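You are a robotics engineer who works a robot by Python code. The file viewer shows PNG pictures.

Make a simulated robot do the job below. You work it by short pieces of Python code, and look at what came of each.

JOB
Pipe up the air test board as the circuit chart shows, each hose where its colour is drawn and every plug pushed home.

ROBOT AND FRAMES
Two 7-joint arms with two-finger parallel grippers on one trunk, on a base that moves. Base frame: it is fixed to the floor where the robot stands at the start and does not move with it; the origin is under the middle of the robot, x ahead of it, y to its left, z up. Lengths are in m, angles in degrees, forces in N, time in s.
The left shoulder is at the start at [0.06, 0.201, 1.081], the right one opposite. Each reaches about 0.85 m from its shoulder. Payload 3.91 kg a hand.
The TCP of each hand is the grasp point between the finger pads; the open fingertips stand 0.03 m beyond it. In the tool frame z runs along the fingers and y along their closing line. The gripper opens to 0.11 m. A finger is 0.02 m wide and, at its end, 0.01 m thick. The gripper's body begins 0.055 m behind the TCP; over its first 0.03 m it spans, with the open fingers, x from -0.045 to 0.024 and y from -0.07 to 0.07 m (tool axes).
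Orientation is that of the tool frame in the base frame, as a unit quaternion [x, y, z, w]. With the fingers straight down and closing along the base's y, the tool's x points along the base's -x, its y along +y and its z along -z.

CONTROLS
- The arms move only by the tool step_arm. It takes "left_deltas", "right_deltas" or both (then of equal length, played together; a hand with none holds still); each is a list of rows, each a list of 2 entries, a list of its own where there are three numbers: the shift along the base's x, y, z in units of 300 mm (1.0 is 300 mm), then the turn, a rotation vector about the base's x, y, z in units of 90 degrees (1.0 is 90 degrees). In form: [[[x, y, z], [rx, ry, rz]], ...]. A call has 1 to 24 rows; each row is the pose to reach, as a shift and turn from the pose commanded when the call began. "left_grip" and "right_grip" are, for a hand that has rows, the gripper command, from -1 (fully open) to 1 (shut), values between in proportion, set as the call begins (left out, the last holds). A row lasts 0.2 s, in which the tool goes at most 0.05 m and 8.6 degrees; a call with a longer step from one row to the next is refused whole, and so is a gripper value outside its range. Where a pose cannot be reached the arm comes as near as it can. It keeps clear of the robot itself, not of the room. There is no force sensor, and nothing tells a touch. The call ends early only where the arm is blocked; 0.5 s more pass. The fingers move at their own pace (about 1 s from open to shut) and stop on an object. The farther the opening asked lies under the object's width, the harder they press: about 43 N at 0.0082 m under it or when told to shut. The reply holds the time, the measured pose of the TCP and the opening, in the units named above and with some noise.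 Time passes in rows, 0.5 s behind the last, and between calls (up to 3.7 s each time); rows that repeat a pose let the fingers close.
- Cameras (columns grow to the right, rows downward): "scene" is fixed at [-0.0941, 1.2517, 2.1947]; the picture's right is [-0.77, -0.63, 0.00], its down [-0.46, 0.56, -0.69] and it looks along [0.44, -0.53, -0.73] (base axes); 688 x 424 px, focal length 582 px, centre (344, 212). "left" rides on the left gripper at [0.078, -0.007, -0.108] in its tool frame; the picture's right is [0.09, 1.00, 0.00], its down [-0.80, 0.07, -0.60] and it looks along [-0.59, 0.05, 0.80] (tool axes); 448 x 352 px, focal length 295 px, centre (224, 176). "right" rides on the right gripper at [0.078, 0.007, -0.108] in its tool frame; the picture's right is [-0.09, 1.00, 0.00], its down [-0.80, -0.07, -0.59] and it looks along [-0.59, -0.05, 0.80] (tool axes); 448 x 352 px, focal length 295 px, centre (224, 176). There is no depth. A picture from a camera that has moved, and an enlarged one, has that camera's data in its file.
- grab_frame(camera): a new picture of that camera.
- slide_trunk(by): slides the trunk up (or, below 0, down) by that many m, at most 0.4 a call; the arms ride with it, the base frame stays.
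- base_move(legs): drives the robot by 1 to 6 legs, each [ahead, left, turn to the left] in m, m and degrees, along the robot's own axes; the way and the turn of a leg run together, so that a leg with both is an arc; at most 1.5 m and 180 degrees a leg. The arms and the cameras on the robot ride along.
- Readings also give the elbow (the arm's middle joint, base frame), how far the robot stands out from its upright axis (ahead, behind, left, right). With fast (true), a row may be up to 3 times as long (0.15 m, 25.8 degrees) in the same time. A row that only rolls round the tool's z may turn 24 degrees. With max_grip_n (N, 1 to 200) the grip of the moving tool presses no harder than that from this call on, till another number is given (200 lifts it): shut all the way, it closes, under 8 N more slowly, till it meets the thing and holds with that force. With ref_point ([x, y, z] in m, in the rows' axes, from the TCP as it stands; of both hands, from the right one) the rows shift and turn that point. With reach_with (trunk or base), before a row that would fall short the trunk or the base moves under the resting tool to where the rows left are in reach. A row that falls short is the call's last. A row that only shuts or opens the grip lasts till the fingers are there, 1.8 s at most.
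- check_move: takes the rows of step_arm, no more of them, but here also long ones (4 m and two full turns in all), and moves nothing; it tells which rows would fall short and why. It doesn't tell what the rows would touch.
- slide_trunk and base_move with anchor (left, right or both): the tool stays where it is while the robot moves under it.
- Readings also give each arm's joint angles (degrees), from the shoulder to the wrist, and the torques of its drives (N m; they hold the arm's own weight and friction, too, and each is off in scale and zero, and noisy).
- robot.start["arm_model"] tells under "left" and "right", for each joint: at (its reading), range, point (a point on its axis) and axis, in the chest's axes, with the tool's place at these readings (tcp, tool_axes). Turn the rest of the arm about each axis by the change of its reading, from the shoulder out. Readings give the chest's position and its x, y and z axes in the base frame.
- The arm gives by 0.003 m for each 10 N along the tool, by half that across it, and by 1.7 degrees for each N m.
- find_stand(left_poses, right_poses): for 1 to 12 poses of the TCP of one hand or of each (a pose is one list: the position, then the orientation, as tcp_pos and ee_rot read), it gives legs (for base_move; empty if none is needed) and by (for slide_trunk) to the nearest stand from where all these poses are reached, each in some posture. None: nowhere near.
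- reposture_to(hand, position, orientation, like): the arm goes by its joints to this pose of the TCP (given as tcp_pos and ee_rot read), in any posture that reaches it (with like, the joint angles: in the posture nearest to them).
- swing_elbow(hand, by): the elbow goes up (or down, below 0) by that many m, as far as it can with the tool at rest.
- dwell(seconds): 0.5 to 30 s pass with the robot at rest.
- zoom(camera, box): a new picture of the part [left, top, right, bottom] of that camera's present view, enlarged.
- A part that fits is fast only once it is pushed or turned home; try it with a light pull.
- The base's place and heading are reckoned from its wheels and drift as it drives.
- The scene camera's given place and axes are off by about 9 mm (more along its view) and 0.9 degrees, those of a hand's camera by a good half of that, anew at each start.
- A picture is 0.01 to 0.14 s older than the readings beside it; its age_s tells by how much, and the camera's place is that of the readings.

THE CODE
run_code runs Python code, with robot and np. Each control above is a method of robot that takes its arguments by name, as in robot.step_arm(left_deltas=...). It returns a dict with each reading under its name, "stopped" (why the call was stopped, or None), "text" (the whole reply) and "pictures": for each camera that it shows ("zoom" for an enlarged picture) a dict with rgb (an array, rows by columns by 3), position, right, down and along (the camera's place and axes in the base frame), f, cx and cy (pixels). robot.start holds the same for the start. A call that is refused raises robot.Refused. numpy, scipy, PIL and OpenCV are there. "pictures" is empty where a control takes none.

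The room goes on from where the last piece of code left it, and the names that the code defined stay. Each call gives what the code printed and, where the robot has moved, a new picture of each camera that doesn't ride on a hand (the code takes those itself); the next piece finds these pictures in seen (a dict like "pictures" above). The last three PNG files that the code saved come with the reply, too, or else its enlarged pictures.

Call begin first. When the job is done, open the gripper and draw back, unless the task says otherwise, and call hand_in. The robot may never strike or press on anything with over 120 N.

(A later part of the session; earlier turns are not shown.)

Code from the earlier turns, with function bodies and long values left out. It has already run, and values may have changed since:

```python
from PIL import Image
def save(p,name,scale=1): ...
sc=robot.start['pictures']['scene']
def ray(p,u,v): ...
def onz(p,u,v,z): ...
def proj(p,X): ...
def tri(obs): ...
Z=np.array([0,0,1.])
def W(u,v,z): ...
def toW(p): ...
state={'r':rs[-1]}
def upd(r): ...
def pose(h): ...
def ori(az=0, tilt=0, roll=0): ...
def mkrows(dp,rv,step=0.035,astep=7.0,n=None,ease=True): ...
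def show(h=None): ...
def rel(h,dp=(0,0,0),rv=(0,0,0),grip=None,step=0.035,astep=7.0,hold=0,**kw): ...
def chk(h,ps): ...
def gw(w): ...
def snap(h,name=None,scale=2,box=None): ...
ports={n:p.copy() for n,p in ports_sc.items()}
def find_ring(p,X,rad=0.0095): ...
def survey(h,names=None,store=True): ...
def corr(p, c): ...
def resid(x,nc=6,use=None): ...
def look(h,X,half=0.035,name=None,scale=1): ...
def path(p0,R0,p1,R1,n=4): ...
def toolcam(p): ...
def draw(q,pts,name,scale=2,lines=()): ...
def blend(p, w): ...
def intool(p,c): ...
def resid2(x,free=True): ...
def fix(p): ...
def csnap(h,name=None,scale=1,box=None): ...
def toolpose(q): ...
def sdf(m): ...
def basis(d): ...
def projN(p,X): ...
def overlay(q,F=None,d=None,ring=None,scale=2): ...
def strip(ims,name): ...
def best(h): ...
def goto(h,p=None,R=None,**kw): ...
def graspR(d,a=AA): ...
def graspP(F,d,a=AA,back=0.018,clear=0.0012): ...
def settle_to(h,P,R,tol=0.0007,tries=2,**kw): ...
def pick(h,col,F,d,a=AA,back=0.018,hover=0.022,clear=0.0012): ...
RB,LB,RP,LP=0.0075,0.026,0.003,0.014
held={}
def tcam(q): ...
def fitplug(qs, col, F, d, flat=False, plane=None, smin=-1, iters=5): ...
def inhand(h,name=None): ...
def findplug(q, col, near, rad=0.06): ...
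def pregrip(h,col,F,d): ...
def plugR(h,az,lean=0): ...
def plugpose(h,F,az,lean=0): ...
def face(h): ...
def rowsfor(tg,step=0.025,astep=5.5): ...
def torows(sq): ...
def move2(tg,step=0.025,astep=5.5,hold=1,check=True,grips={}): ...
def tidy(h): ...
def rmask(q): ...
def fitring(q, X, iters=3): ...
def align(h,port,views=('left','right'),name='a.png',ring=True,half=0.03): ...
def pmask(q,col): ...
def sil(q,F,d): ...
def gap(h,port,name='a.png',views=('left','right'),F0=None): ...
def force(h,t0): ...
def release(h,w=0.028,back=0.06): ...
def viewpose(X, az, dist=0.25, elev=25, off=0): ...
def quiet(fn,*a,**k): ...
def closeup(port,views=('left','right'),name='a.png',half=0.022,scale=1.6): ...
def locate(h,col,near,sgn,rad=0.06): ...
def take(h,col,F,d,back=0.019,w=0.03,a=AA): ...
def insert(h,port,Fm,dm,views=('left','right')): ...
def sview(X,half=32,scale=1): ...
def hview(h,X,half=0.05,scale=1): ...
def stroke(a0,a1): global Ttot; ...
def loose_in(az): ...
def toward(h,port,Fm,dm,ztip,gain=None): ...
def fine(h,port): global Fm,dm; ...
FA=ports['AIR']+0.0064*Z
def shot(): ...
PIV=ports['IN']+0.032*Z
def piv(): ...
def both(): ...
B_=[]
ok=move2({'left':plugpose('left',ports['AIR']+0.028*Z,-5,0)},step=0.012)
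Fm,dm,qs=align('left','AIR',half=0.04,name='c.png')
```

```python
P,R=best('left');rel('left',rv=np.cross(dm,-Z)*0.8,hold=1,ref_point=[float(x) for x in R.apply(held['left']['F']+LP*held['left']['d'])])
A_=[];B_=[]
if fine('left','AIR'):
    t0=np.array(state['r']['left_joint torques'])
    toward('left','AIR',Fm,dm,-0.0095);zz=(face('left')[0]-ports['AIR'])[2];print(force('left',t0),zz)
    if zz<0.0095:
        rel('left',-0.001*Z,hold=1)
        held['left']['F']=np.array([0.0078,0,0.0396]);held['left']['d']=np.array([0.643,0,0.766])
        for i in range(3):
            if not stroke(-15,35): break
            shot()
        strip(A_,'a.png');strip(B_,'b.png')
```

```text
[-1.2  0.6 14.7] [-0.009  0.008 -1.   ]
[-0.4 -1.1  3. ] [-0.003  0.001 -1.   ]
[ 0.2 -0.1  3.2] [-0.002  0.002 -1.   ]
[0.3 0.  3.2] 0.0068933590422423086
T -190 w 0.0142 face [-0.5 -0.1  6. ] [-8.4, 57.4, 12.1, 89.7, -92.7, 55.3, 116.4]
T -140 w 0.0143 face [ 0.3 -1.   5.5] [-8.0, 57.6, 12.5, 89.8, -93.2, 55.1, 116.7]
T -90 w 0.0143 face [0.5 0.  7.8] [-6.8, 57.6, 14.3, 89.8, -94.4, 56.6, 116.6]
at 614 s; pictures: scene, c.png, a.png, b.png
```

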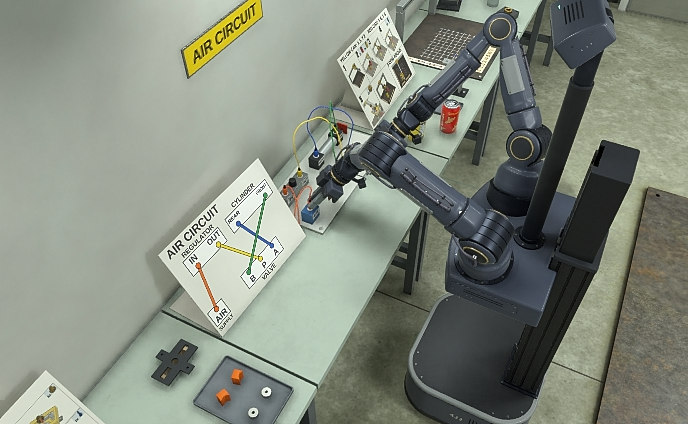

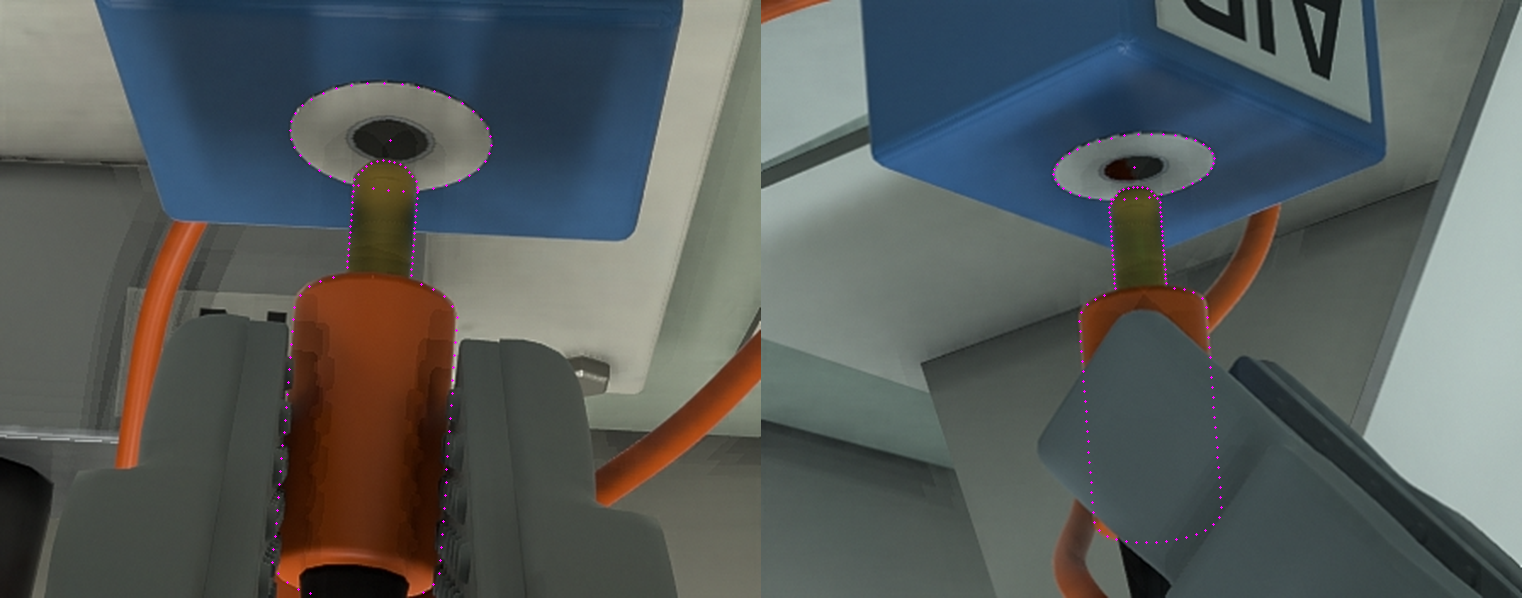

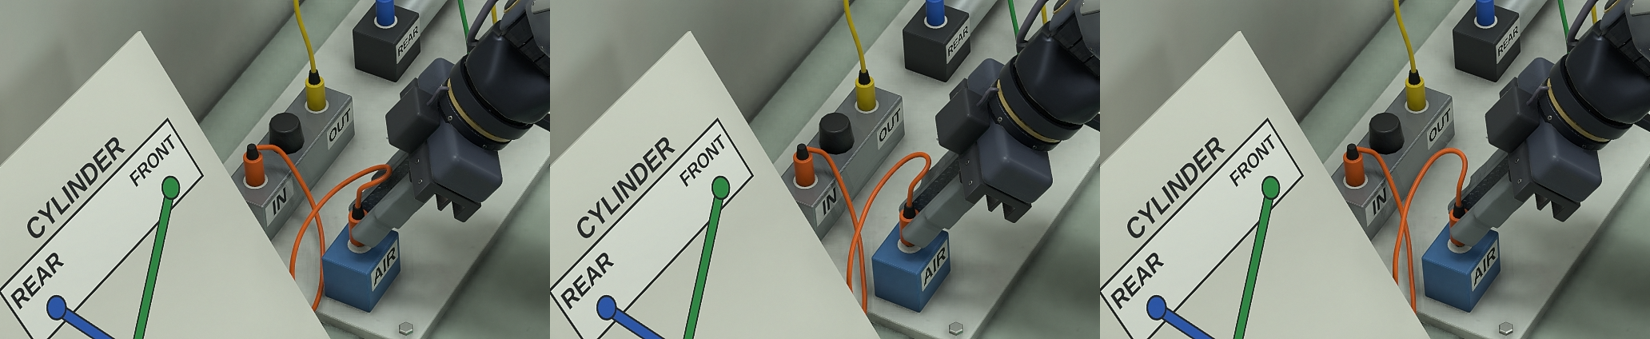

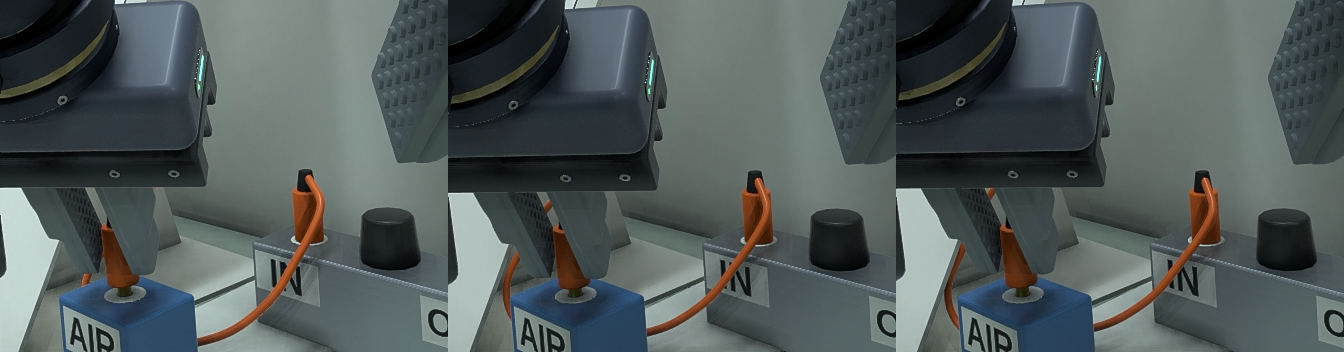

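```python
import inspect
A_=[];B_=[]
shot()
stroke(-15,35);shot()
strip(A_,'a.png');strip(B_,'b.png')
closeup('AIR',name='c.png')
```

```text
T -40 w 0.0139 face [0.3 0.6 5.4] [-7.4, 57.4, 13.2, 89.8, -93.5, 55.5, 116.5]
at 622 s; pictures: scene, a.png, b.png, c.png
```

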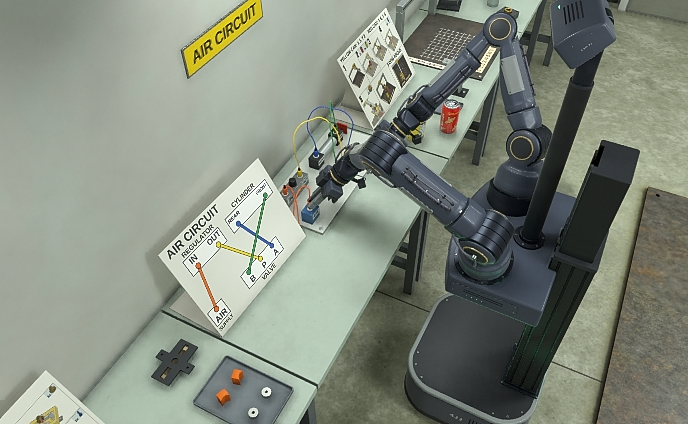

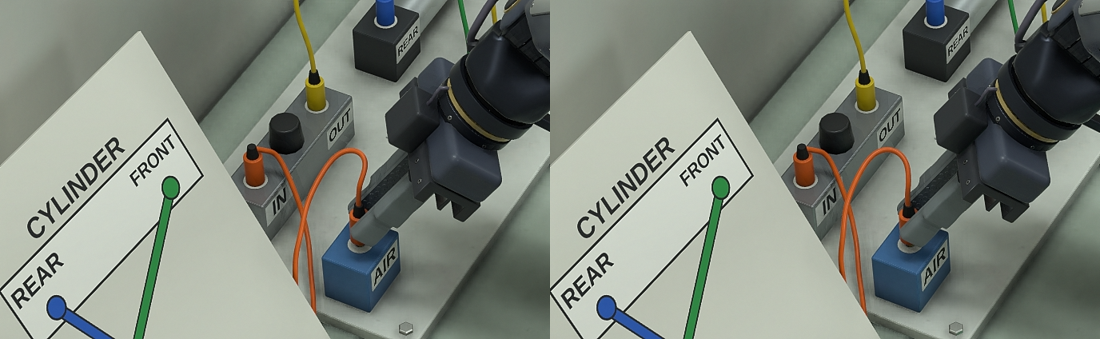

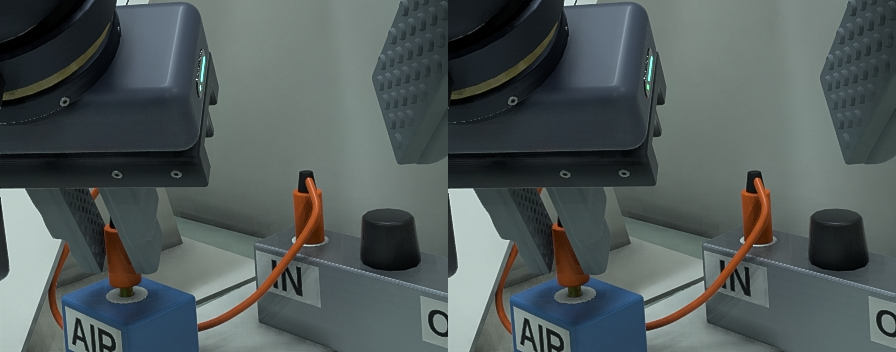

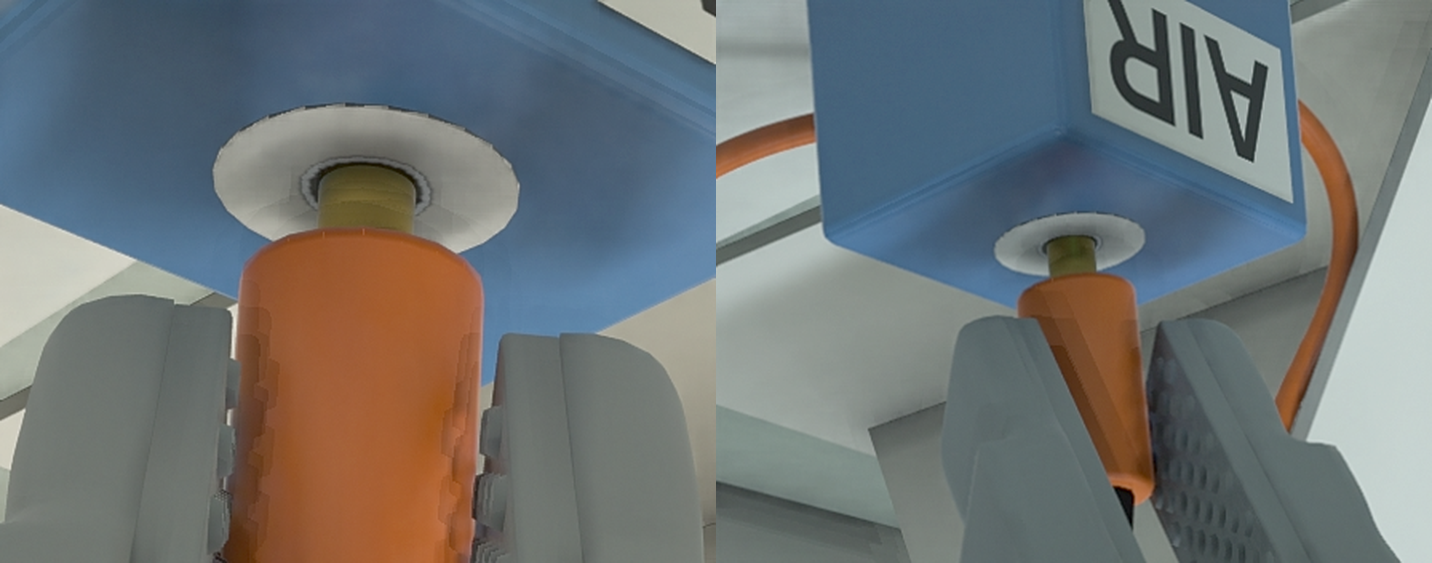

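```python
A_=[];B_=[]
stroke(-15,25);shot()
rel('left',grip=gw(0.021),hold=1)
print(move2({'left':plugpose('left',FA,0,0)},astep=6))
settle_to('left',*plugpose('left',FA,0,0),tol=0.0007,tries=2)
shot()
ims=closeup('AIR',name=None,scale=1.2)
rel('left',grip=1,hold=4)
print(state['r']['left_grip_width'],(toW(face('left')[0]-ports['AIR'])*1000).round(1),state['r']['left_joint angles'])
ims2=closeup('AIR',name='c.png')
strip(A_,'a.png');strip(ims,'b.png')
```

```text
T 0 w 0.014 face [-0.1  0.3  7. ] [-5.0, 54.5, 13.2, 95.1, -100.5, 48.8, 114.1]
True
0.0131 [ 0.6 -0.9  5.9] [2.5, 49.2, 12.5, 101.1, -114.2, 28.9, 101.8]
at 634 s; pictures: scene, c.png, a.png, b.png
```

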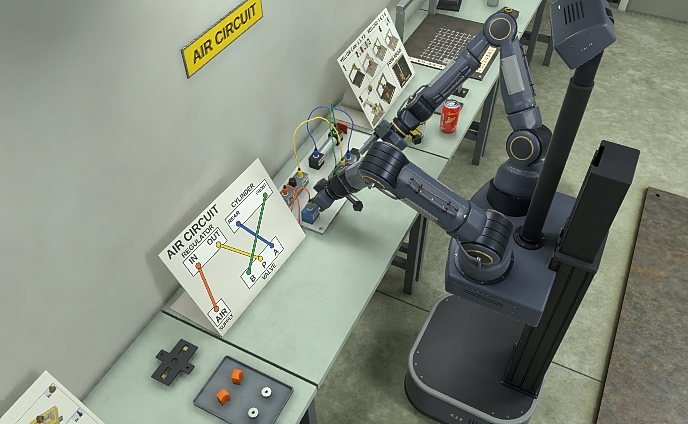

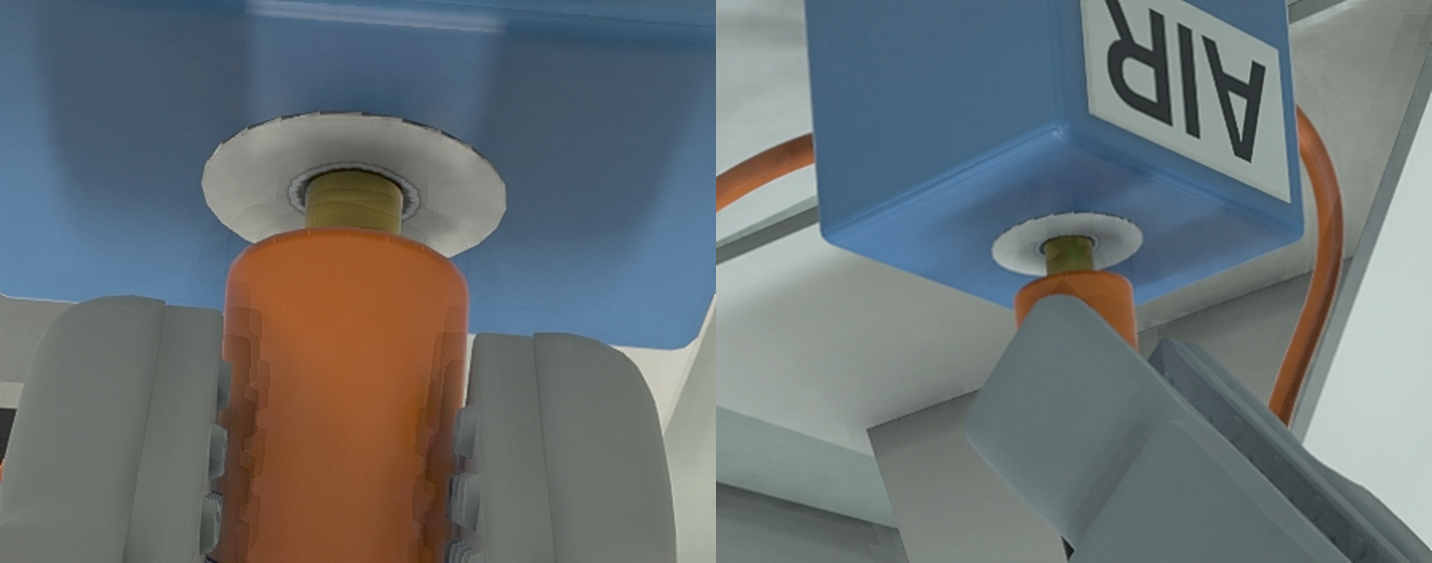

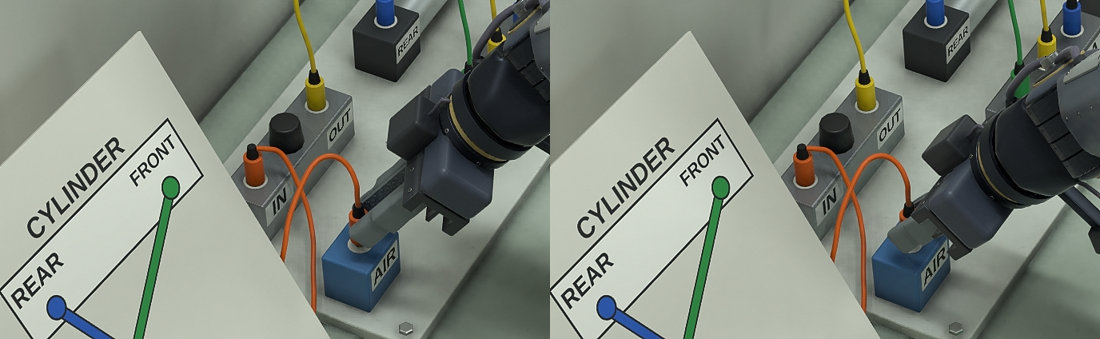

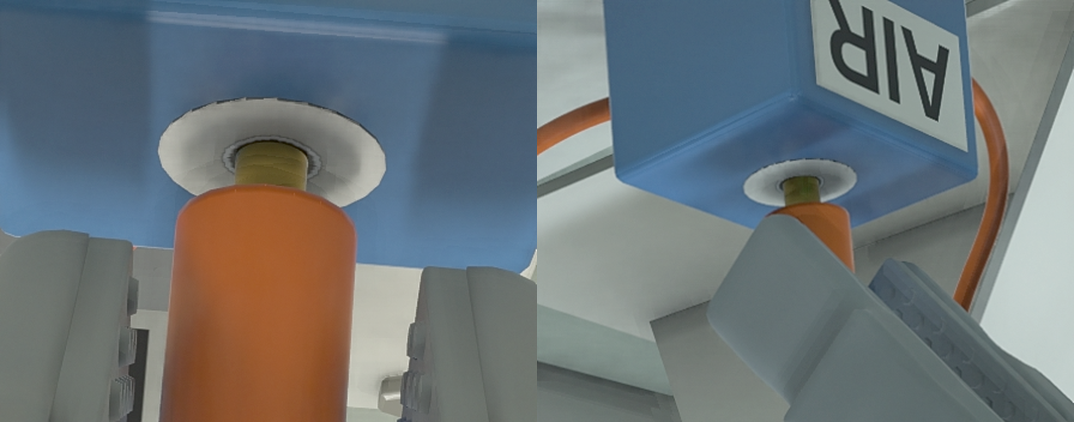

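```python
h='left';X=ports['AIR']
t0=np.array(state['r'][h+'_joint torques']);P,R=best(h);hd=R.apply([0,0,1]);hd[2]=0;hd/=np.linalg.norm(hd)
zc=(face(h)[0]-X)[2];print('start',zc);zc=0.0062;lat=0
def meas():
    f=force(h,t0);zm=(face(h)[0]-X)[2]
    print('cmd',round(zc*1000,1),'arm',round(zm*1000,1),'F',f);return f,zm
f,zm=meas();ok=True
while zm>0.0018 or zc>-0.005:
    if f[2]>32 or zc<-0.014: print('stuck');ok=False;break
    l=0.0008 if zc<0.003 else 0
    rel(h,-0.003*Z-l*hd,step=0.0035,hold=1);zc-=0.003;lat+=l
    f,zm=meas()
if ok:
    rel(h,-0.0025*Z-0.0005*hd,hold=1);zc-=0.0025;lat+=0.0005;f,zm=meas()
    closeup('AIR',name='b.png')
    rel(h,(0.002-zc)*Z+lat*hd,step=0.003,hold=2);zc=0.002;f,zm=meas()
    closeup('AIR',name='c.png')
    rel(h,-0.002*Z,hold=1);zc=0;meas()
else:
    closeup('AIR',name='c.png')
```

```text
start 0.005923474944919627
cmd 6.2 arm 5.9 F [0. 0. 0.]
cmd 3.2 arm 5.3 F [-1.6  0.   3.3]
cmd 0.2 arm 5.1 F [-3.2  0.3  7.1]
cmd -2.8 arm 3.2 F [ 0.9 -0.3  8.9]
cmd -5.8 arm -0.7 F [ 3.2 -0.6  6.9]
cmd -8.3 arm -0.8 F [ 2.3 -0.3 11.8]
cmd 2.0 arm 0.3 F [ 2.  -0.  -6.6]
cmd 0 arm 0.5 F [ 2.6 -1.2 -4. ]
at 638 s; pictures: scene, b.png, c.png
```

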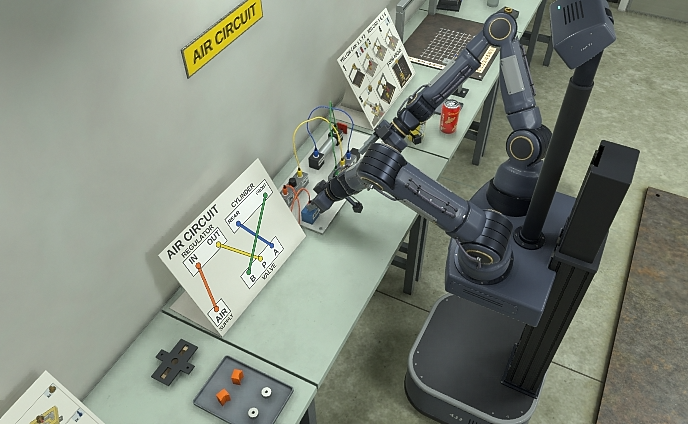

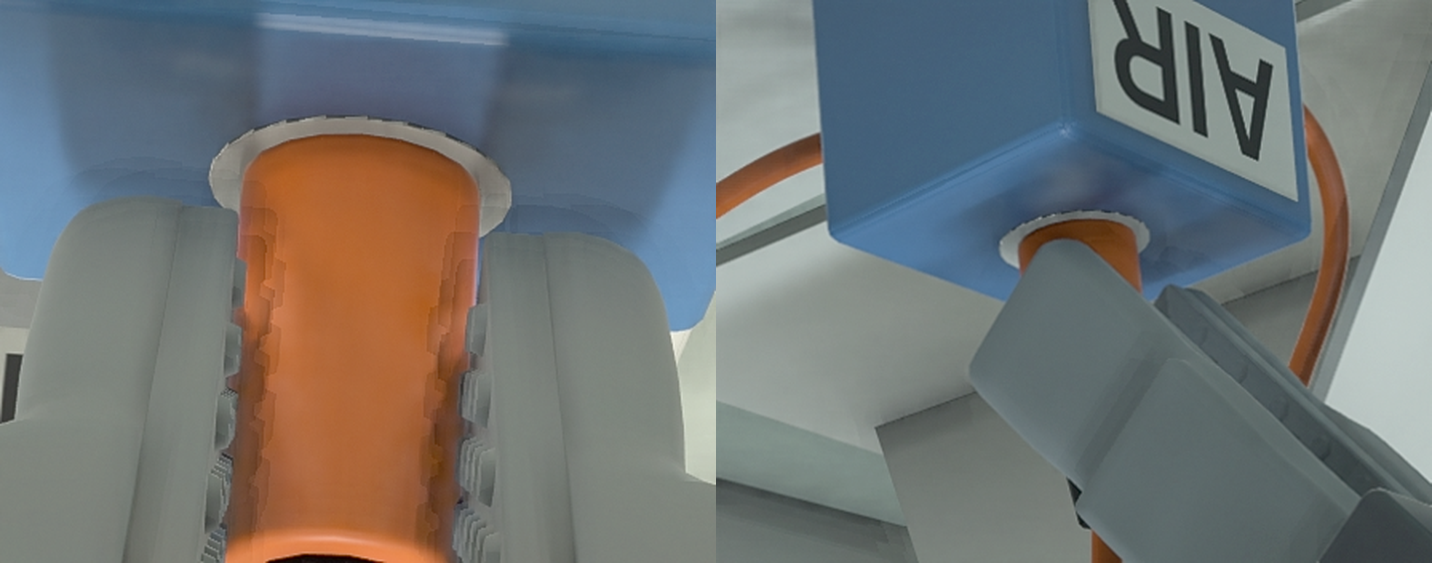

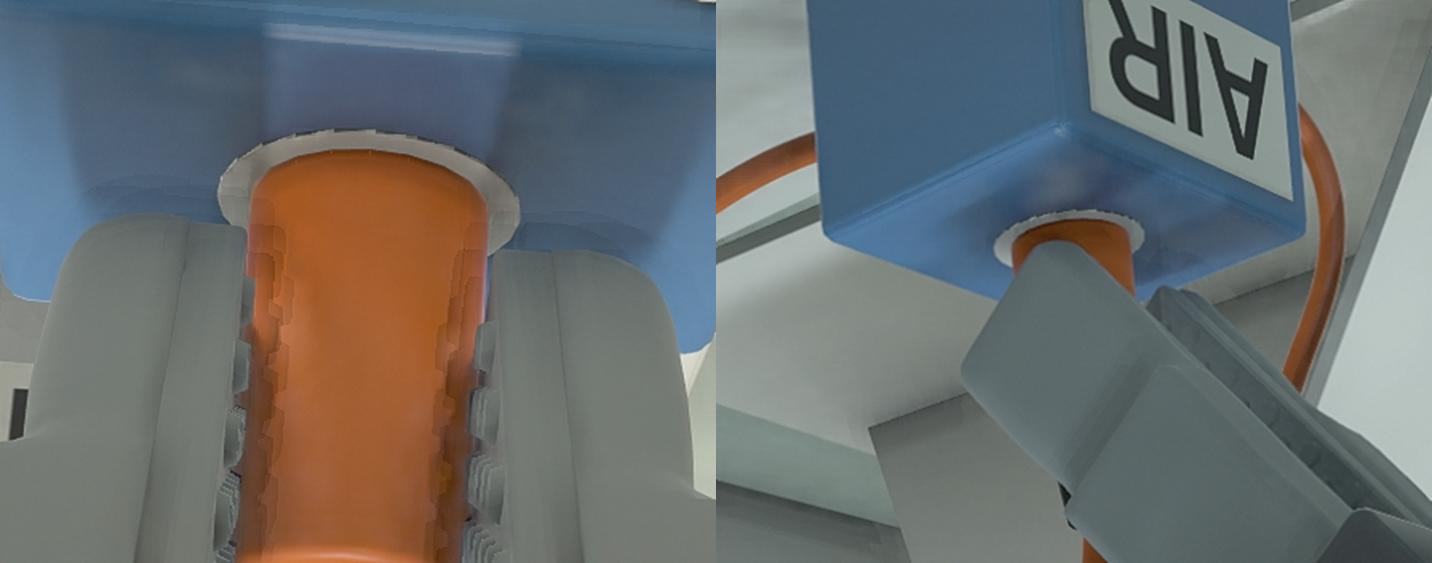

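```python
release('left',w=0.026)
closeup('AIR',name='c.png')
A_=[];B_=[];shot();strip(A_+B_,'a.png')
print(toW(best('left')[0]),toW(best('right')[0]))
```

```text
[0.77975426 0.17250824 0.94453443] [ 0.73409557 -0.01332557  0.98802415]
at 642 s; pictures: scene, c.png, a.png
```

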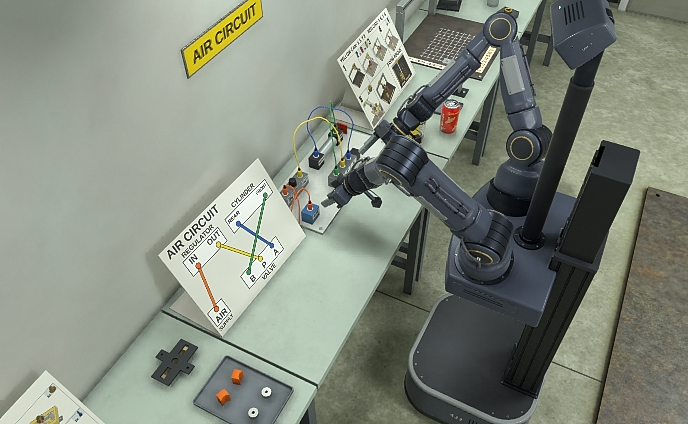

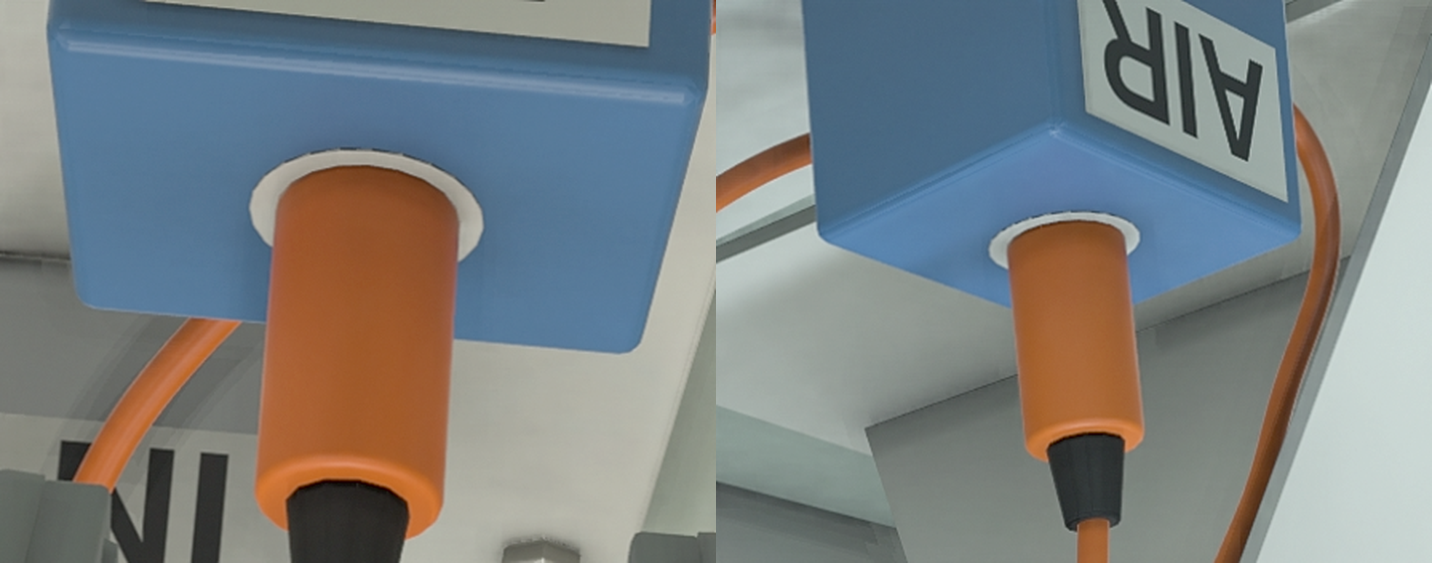

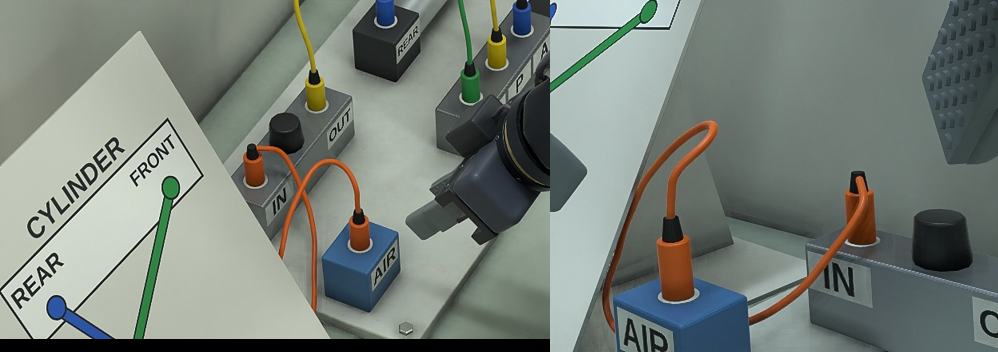

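```python
ims=[hview(v,ports['IN']+0.03*Z,0.04).rotate(180).resize((716,563),Image.LANCZOS) for v in ('left','right')]
strip(ims,'a.png')
ims=[Image.fromarray(np.asarray(robot.grab_frame(camera=v)['pictures'][v]['rgb']).astype(np.uint8)).rotate(180).resize((716,563),Image.LANCZOS) for v in ('left','right')]
strip(ims,'b.png')
```

```text
at 642 s; pictures: a.png, b.png
```

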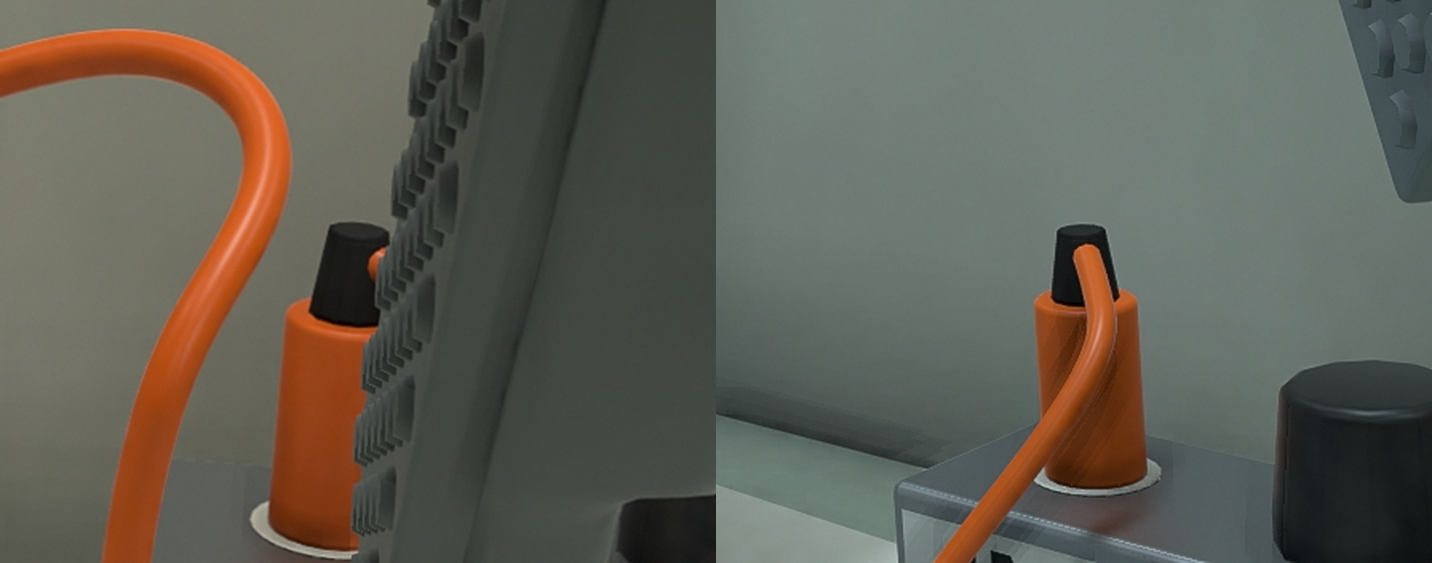

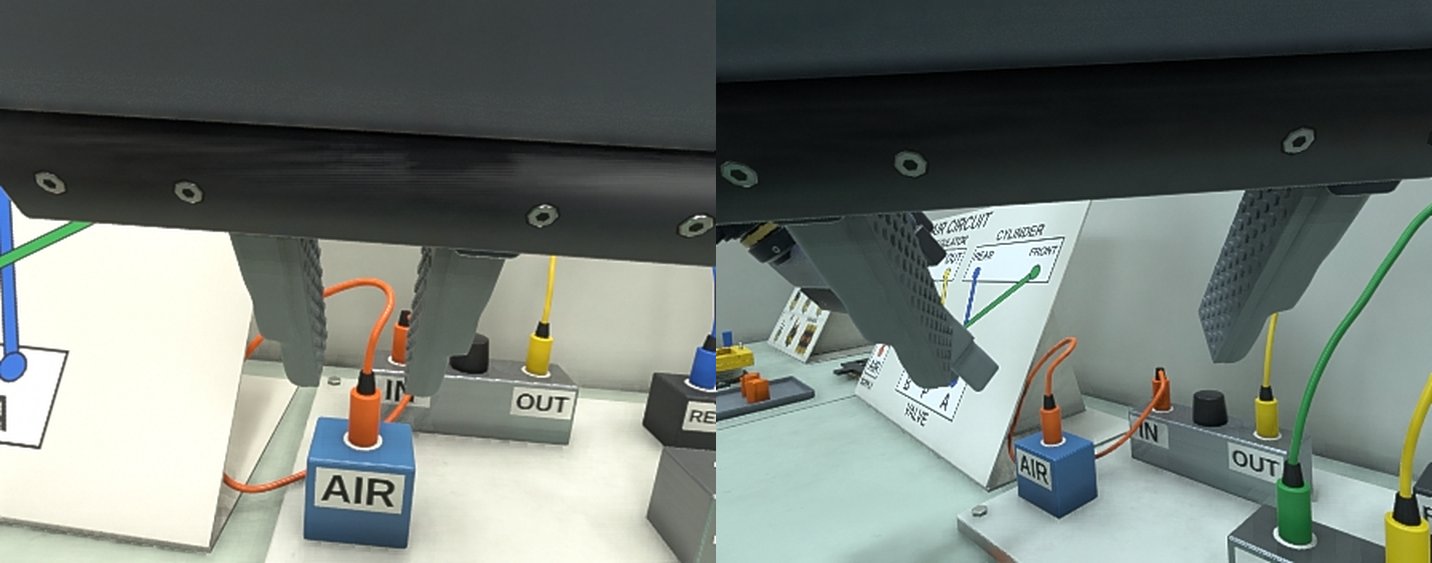

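```python
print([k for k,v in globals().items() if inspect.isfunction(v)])
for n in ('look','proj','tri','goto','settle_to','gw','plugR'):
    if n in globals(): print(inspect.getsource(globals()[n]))
rel('left',grip=gw(0.08),hold=2)
Xc=ports['IN']+W(-0.025,0.005,0.02)
Q={}
for v in ('left','right'):
    Q[v]=look(v,Xc,0.06)
c=proj(sc,Xc);Q['scene']=csnap('scene',box=[c[0]-26,c[1]-16,c[0]+26,c[1]+16])
strip([Image.fromarray(np.asarray(Q[v]['rgb']).astype(np.uint8)).resize((896,704),Image.LANCZOS) for v in ('left','right')],'a.png')
Image.fromarray(np.asarray(Q['scene']['rgb']).astype(np.uint8)).save('b.png')
```

```text
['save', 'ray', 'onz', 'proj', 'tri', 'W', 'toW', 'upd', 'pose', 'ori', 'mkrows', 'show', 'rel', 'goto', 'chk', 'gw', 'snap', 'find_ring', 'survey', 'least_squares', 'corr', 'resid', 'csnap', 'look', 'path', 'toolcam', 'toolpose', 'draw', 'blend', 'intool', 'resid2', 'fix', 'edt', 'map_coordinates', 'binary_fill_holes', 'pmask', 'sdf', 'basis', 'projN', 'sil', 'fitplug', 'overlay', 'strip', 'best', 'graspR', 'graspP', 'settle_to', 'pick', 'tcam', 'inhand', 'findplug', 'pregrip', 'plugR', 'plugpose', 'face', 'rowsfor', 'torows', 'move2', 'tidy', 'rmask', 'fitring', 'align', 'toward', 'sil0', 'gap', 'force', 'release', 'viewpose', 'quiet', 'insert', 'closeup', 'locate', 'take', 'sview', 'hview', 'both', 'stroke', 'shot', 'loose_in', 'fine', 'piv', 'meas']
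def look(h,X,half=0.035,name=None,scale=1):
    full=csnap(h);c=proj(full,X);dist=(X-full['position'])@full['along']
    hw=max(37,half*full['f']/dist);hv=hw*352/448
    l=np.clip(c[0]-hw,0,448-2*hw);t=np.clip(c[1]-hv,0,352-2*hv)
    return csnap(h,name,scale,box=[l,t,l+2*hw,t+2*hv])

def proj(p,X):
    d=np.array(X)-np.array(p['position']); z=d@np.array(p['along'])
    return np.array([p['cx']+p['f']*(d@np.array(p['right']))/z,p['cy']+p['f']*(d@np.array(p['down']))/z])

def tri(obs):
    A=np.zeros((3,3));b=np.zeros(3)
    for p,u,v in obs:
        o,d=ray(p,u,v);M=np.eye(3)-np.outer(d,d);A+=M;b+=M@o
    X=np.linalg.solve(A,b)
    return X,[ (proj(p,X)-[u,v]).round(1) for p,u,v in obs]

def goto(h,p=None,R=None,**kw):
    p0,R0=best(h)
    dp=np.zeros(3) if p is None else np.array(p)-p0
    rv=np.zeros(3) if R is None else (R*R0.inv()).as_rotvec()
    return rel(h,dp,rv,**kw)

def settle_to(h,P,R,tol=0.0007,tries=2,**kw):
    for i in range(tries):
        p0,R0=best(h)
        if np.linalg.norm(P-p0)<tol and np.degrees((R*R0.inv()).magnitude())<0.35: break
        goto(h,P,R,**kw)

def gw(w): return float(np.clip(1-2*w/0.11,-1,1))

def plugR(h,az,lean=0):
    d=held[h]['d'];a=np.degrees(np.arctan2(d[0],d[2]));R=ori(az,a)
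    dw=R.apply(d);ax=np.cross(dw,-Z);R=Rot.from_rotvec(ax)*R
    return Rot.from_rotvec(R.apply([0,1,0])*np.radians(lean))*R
at 644 s; pictures: scene, a.png, b.png
```

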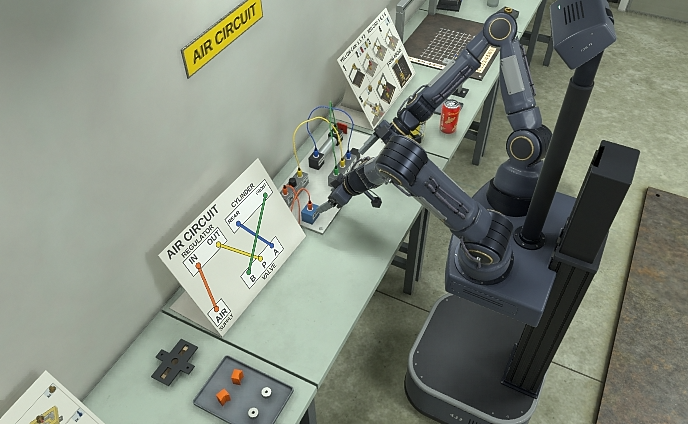

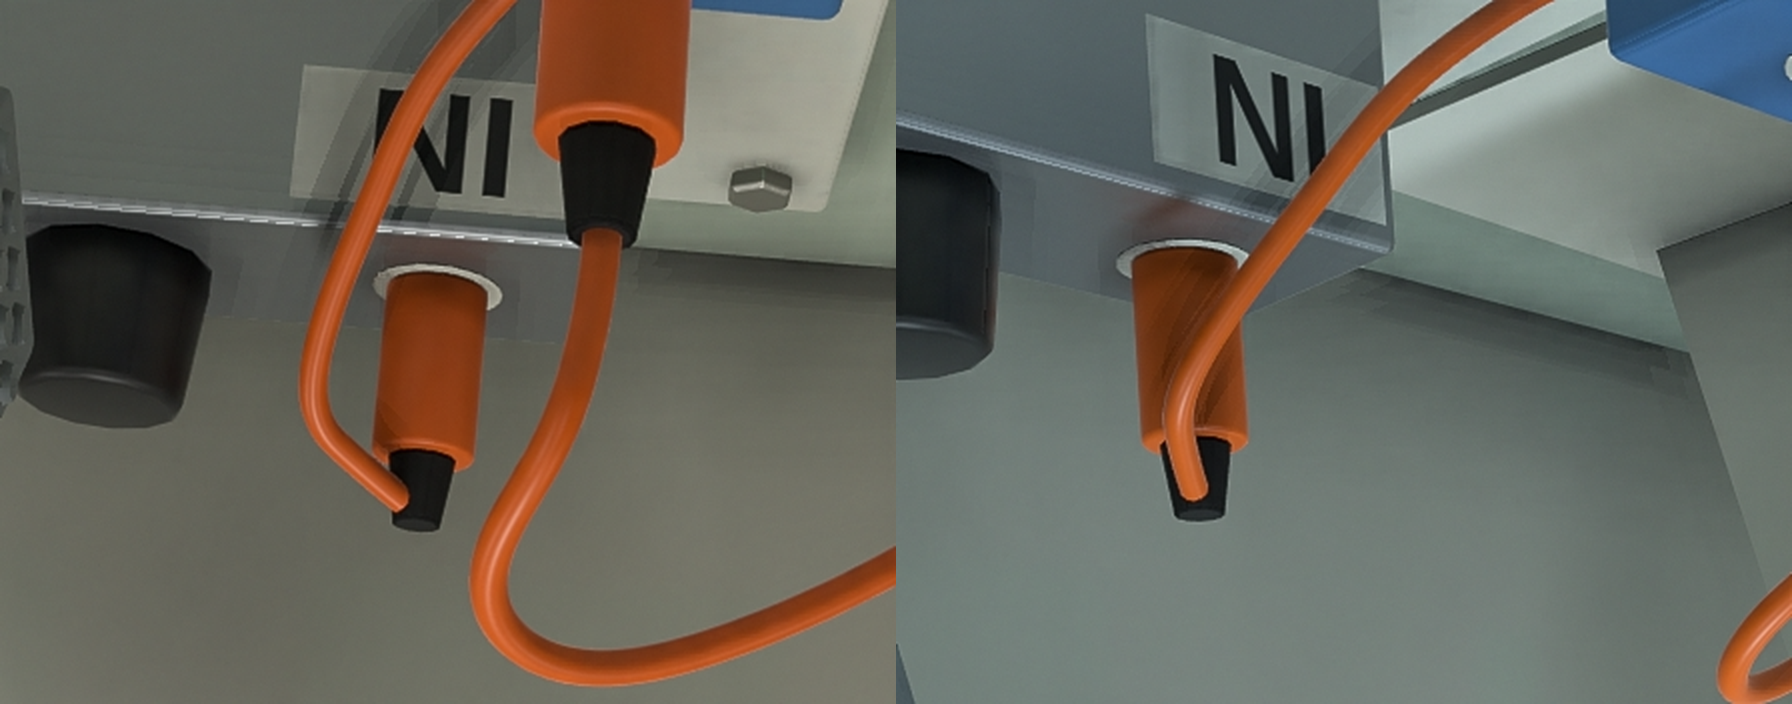

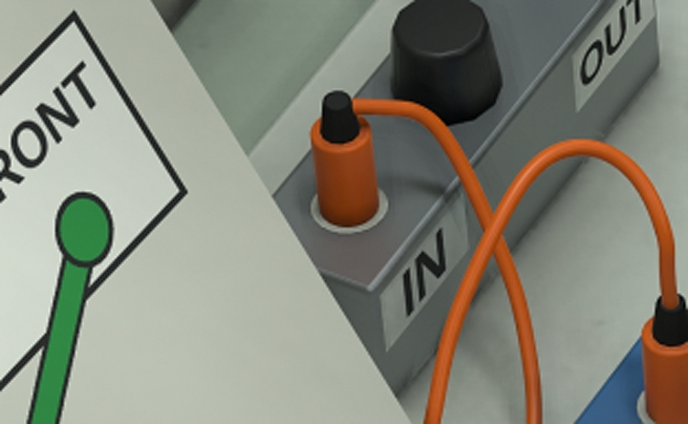

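```python
Lp=np.array([(403,500),(365,468),(330,438),(315,400),(322,340),(345,270),(385,170),(430,80),(490,5)])/2
Rp=np.array([(299,490),(287,450),(284,410),(304,360),(354,285),(424,190),(504,95),(564,45),(624,0)])/2
def dens(P,n=300):
    s=np.r_[0,np.cumsum(np.linalg.norm(np.diff(P,axis=0),axis=1))];t=np.linspace(0,s[-1],n)
    return np.c_[np.interp(t,s,P[:,0]),np.interp(t,s,P[:,1])]
Rd=dens(Rp);H=[]
for p in Lp:
    c=[tri([(Q['left'],*p),(Q['right'],*q)]) for q in Rd]
    e=[np.abs(np.array(x[1])).sum() for x in c];i=int(np.argmin(e));H.append(c[i][0])
    print((toW(c[i][0]-ports['IN'])*1000).round(1),round(e[i],1),proj(Q['scene'],c[i][0]).round())
print('boot top',(toW(tri([(Q['left'],417/2,523/2),(Q['right'],304/2,513/2)])[0]-ports['IN'])*1000).round(1))
print('knob top',(toW(onz(Q['left'],100/2,400/2,0.8565+0.022)-ports['IN'])*1000).round(1) if True else 0)
print(state['r']['left_joint angles'],state['r']['right_joint angles'])
```

```text
[ 1.9 -1.3 32.3] 0.2 [269. 137.]
[-3.1 -6.7 29.6] 0.4 [299. 138.]
[ -8.9 -11.5  27.4] 0.4 [330. 139.]
[-14.1 -13.5  23.9] 0.0 [354. 152.]
[-20.6 -12.7  17.6] 0.4 [377. 181.]
[-27.4  -9.9  10. ] 0.0 [397. 219.]
[-36.7  -5.1  -0.6] 0.0 [422. 274.]
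[-44.7   0.2  -9.7] 0.4 [441. 325.]
[-51.6   7.3 -17.2] 0.2 [453. 374.]
boot top [ 3.5  0.9 35.5]
knob top [ -0.7 -45.3  22. ]
[2.1, 37.5, 15.4, 114.2, -112.0, 31.3, 103.7] [14.2, 33.7, 27.1, 116.9, -111.1, -3.3, 59.2]
at 644 s; pictures: none, as the robot has not moved
```

```python
tl=viewpose(W(0.93,0.10,0.8565),-5,dist=0.36,elev=22)
tr=viewpose(W(0.90,-0.10,0.8565),18,dist=0.34,elev=22)
print(toW(tl[0]),toW(tr[0]))
print(move2({'right':tr},grips={'right':-1}))
print(move2({'left':tl},grips={'left':-1}))
def tile(h,p):
    return hview(h,ports[p]+0.014*Z,0.03).rotate(180)
strip([tile('left',p) for p in ('AIR','IN','OUT','REAR')],'a.png')
strip([tile('right',p) for p in ('B','P','A','FRONT')],'b.png')
ims=[Image.fromarray(np.asarray(robot.grab_frame(camera=v)['pictures'][v]['rgb']).astype(np.uint8)).rotate(180).resize((716,563),Image.LANCZOS) for v in ('left','right')]
strip(ims,'c.png')
```

```text
[0.72997018 0.11750034 0.9783468 ] [ 0.72666974 -0.15631842  0.97085466]
True
True
at 648 s; pictures: scene, a.png, b.png, c.png
```

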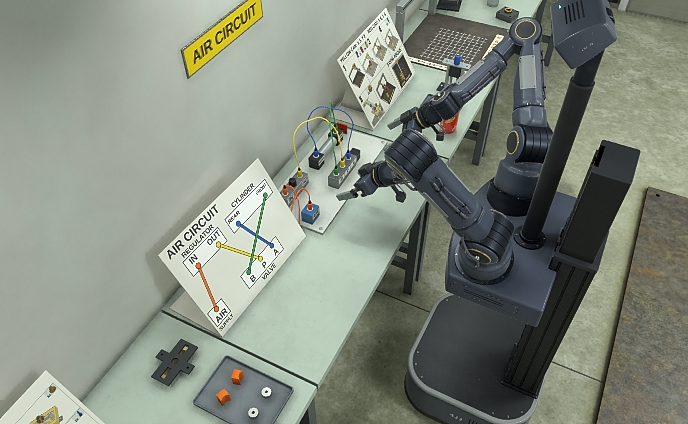

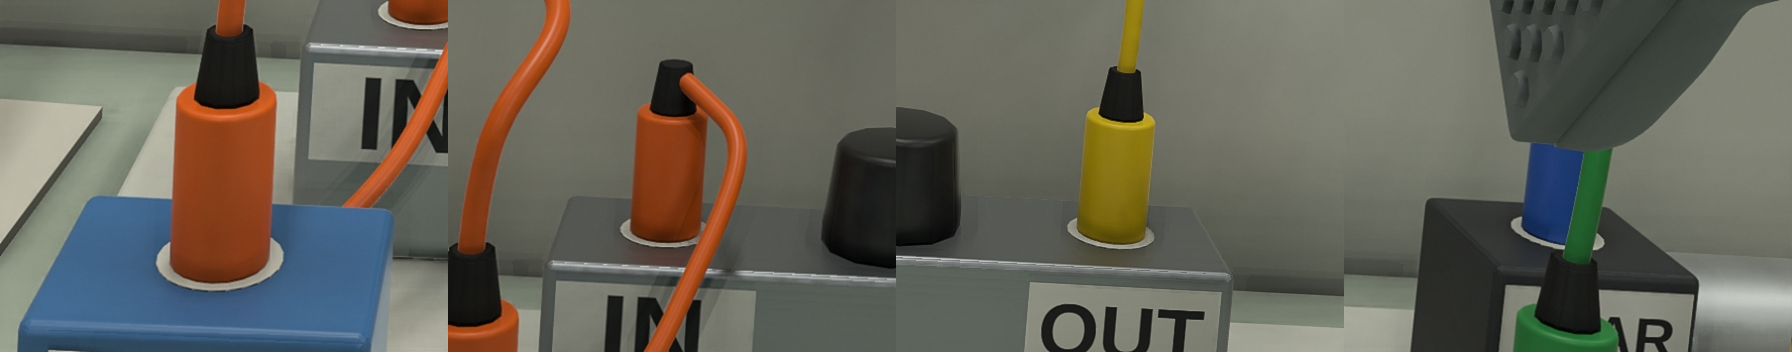

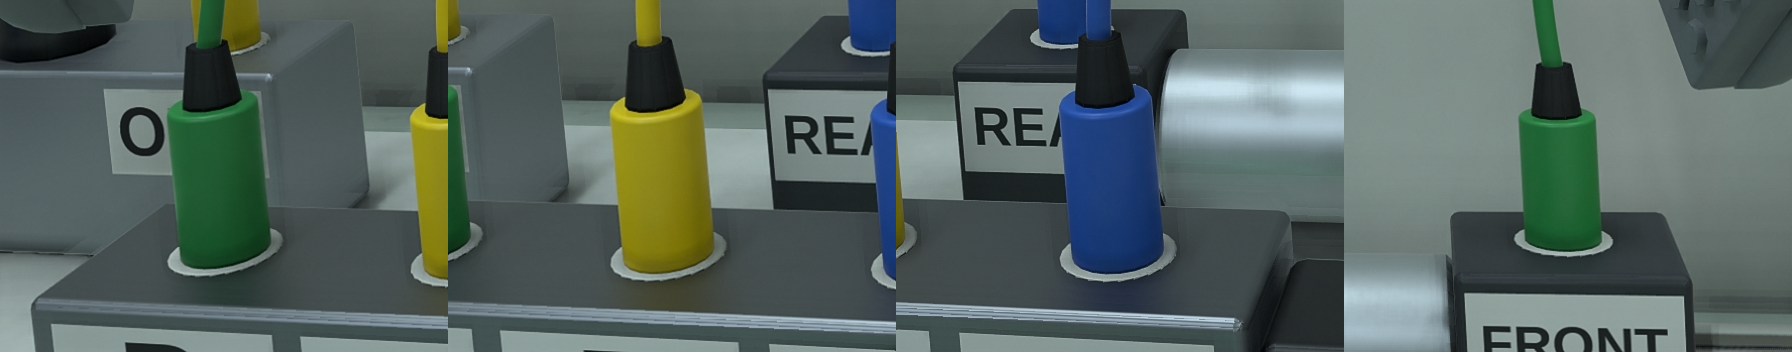

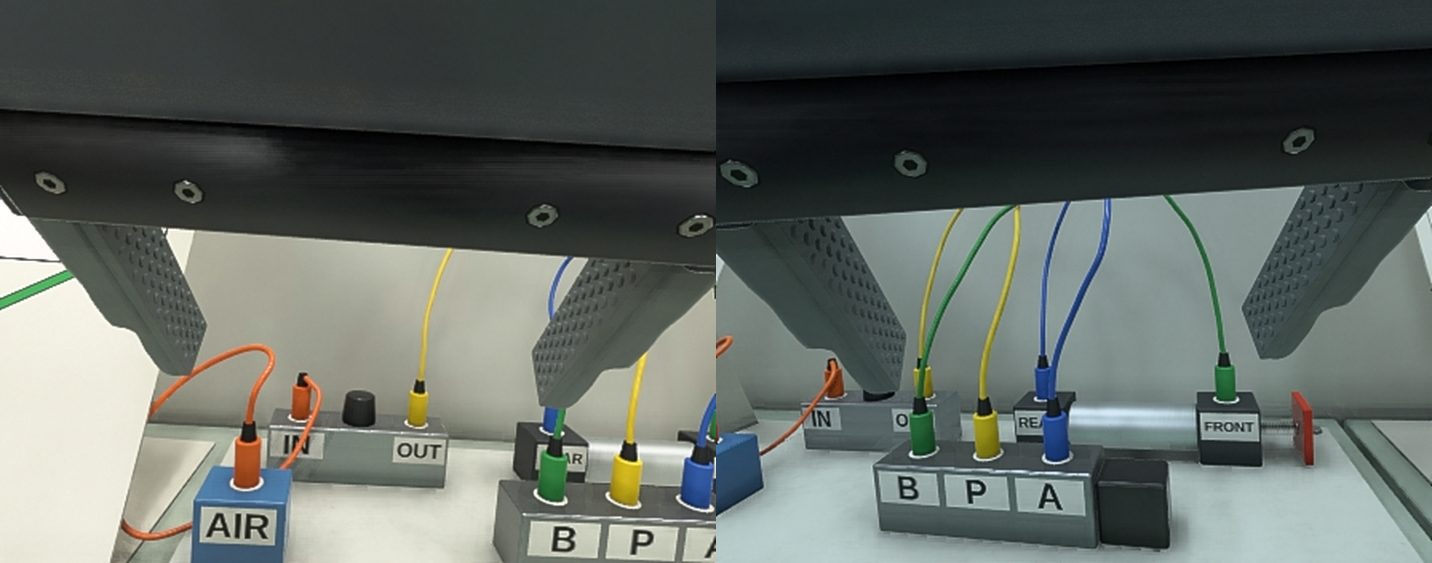

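```python
ok=move2({'left':(W(0.62,0.22,1.08),ori(0,35)),'right':(W(0.62,-0.17,1.08),ori(5,35))},grips={'left':-1,'right':-1})
print(ok,toW(best('left')[0]),toW(best('right')[0]),state['r']['left_grip_width'],state['r']['right_grip_width'])
robot.dwell(seconds=4)
now=robot.grab_frame(camera='scene')['pictures']['scene']['rgb']
st=robot.start['pictures']['scene']['rgb']
box=(140,20,520,424)
strip([Image.fromarray(np.asarray(x).astype(np.uint8)).crop(box).resize((760,808),Image.LANCZOS) for x in (st,now)],'a.png')
z1=robot.zoom(camera='scene',box=[255,95,395,240])['pictures']['zoom']['rgb']
z2=robot.zoom(camera='scene',box=[150,150,320,340])['pictures']['zoom']['rgb']
strip([Image.fromarray(np.asarray(x).astype(np.uint8)).resize((int(x.shape[1]*1.5),int(x.shape[0]*1.5)),Image.LANCZOS) for x in (z1,z2)],'b.png')
def tile(h,p):
    return hview(h,ports[p]+0.014*Z,0.03).rotate(180).resize((336,264))
r1=[tile('left',p) for p in ('AIR','IN','OUT','B')];r2=[tile('right',p) for p in ('P','A','REAR','FRONT')]
o=Image.new('RGB',(1344,528))
for j,row in enumerate((r1,r2)):
    for i,im in enumerate(row): o.paste(im,(336*i,264*j))
o.save('c.png')
```

```text
True [0.62145787 0.21949352 1.08101422] [ 0.62141308 -0.17156638  1.07851198] 0.11 0.1095
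at 654 s; pictures: scene, a.png, c.png
```

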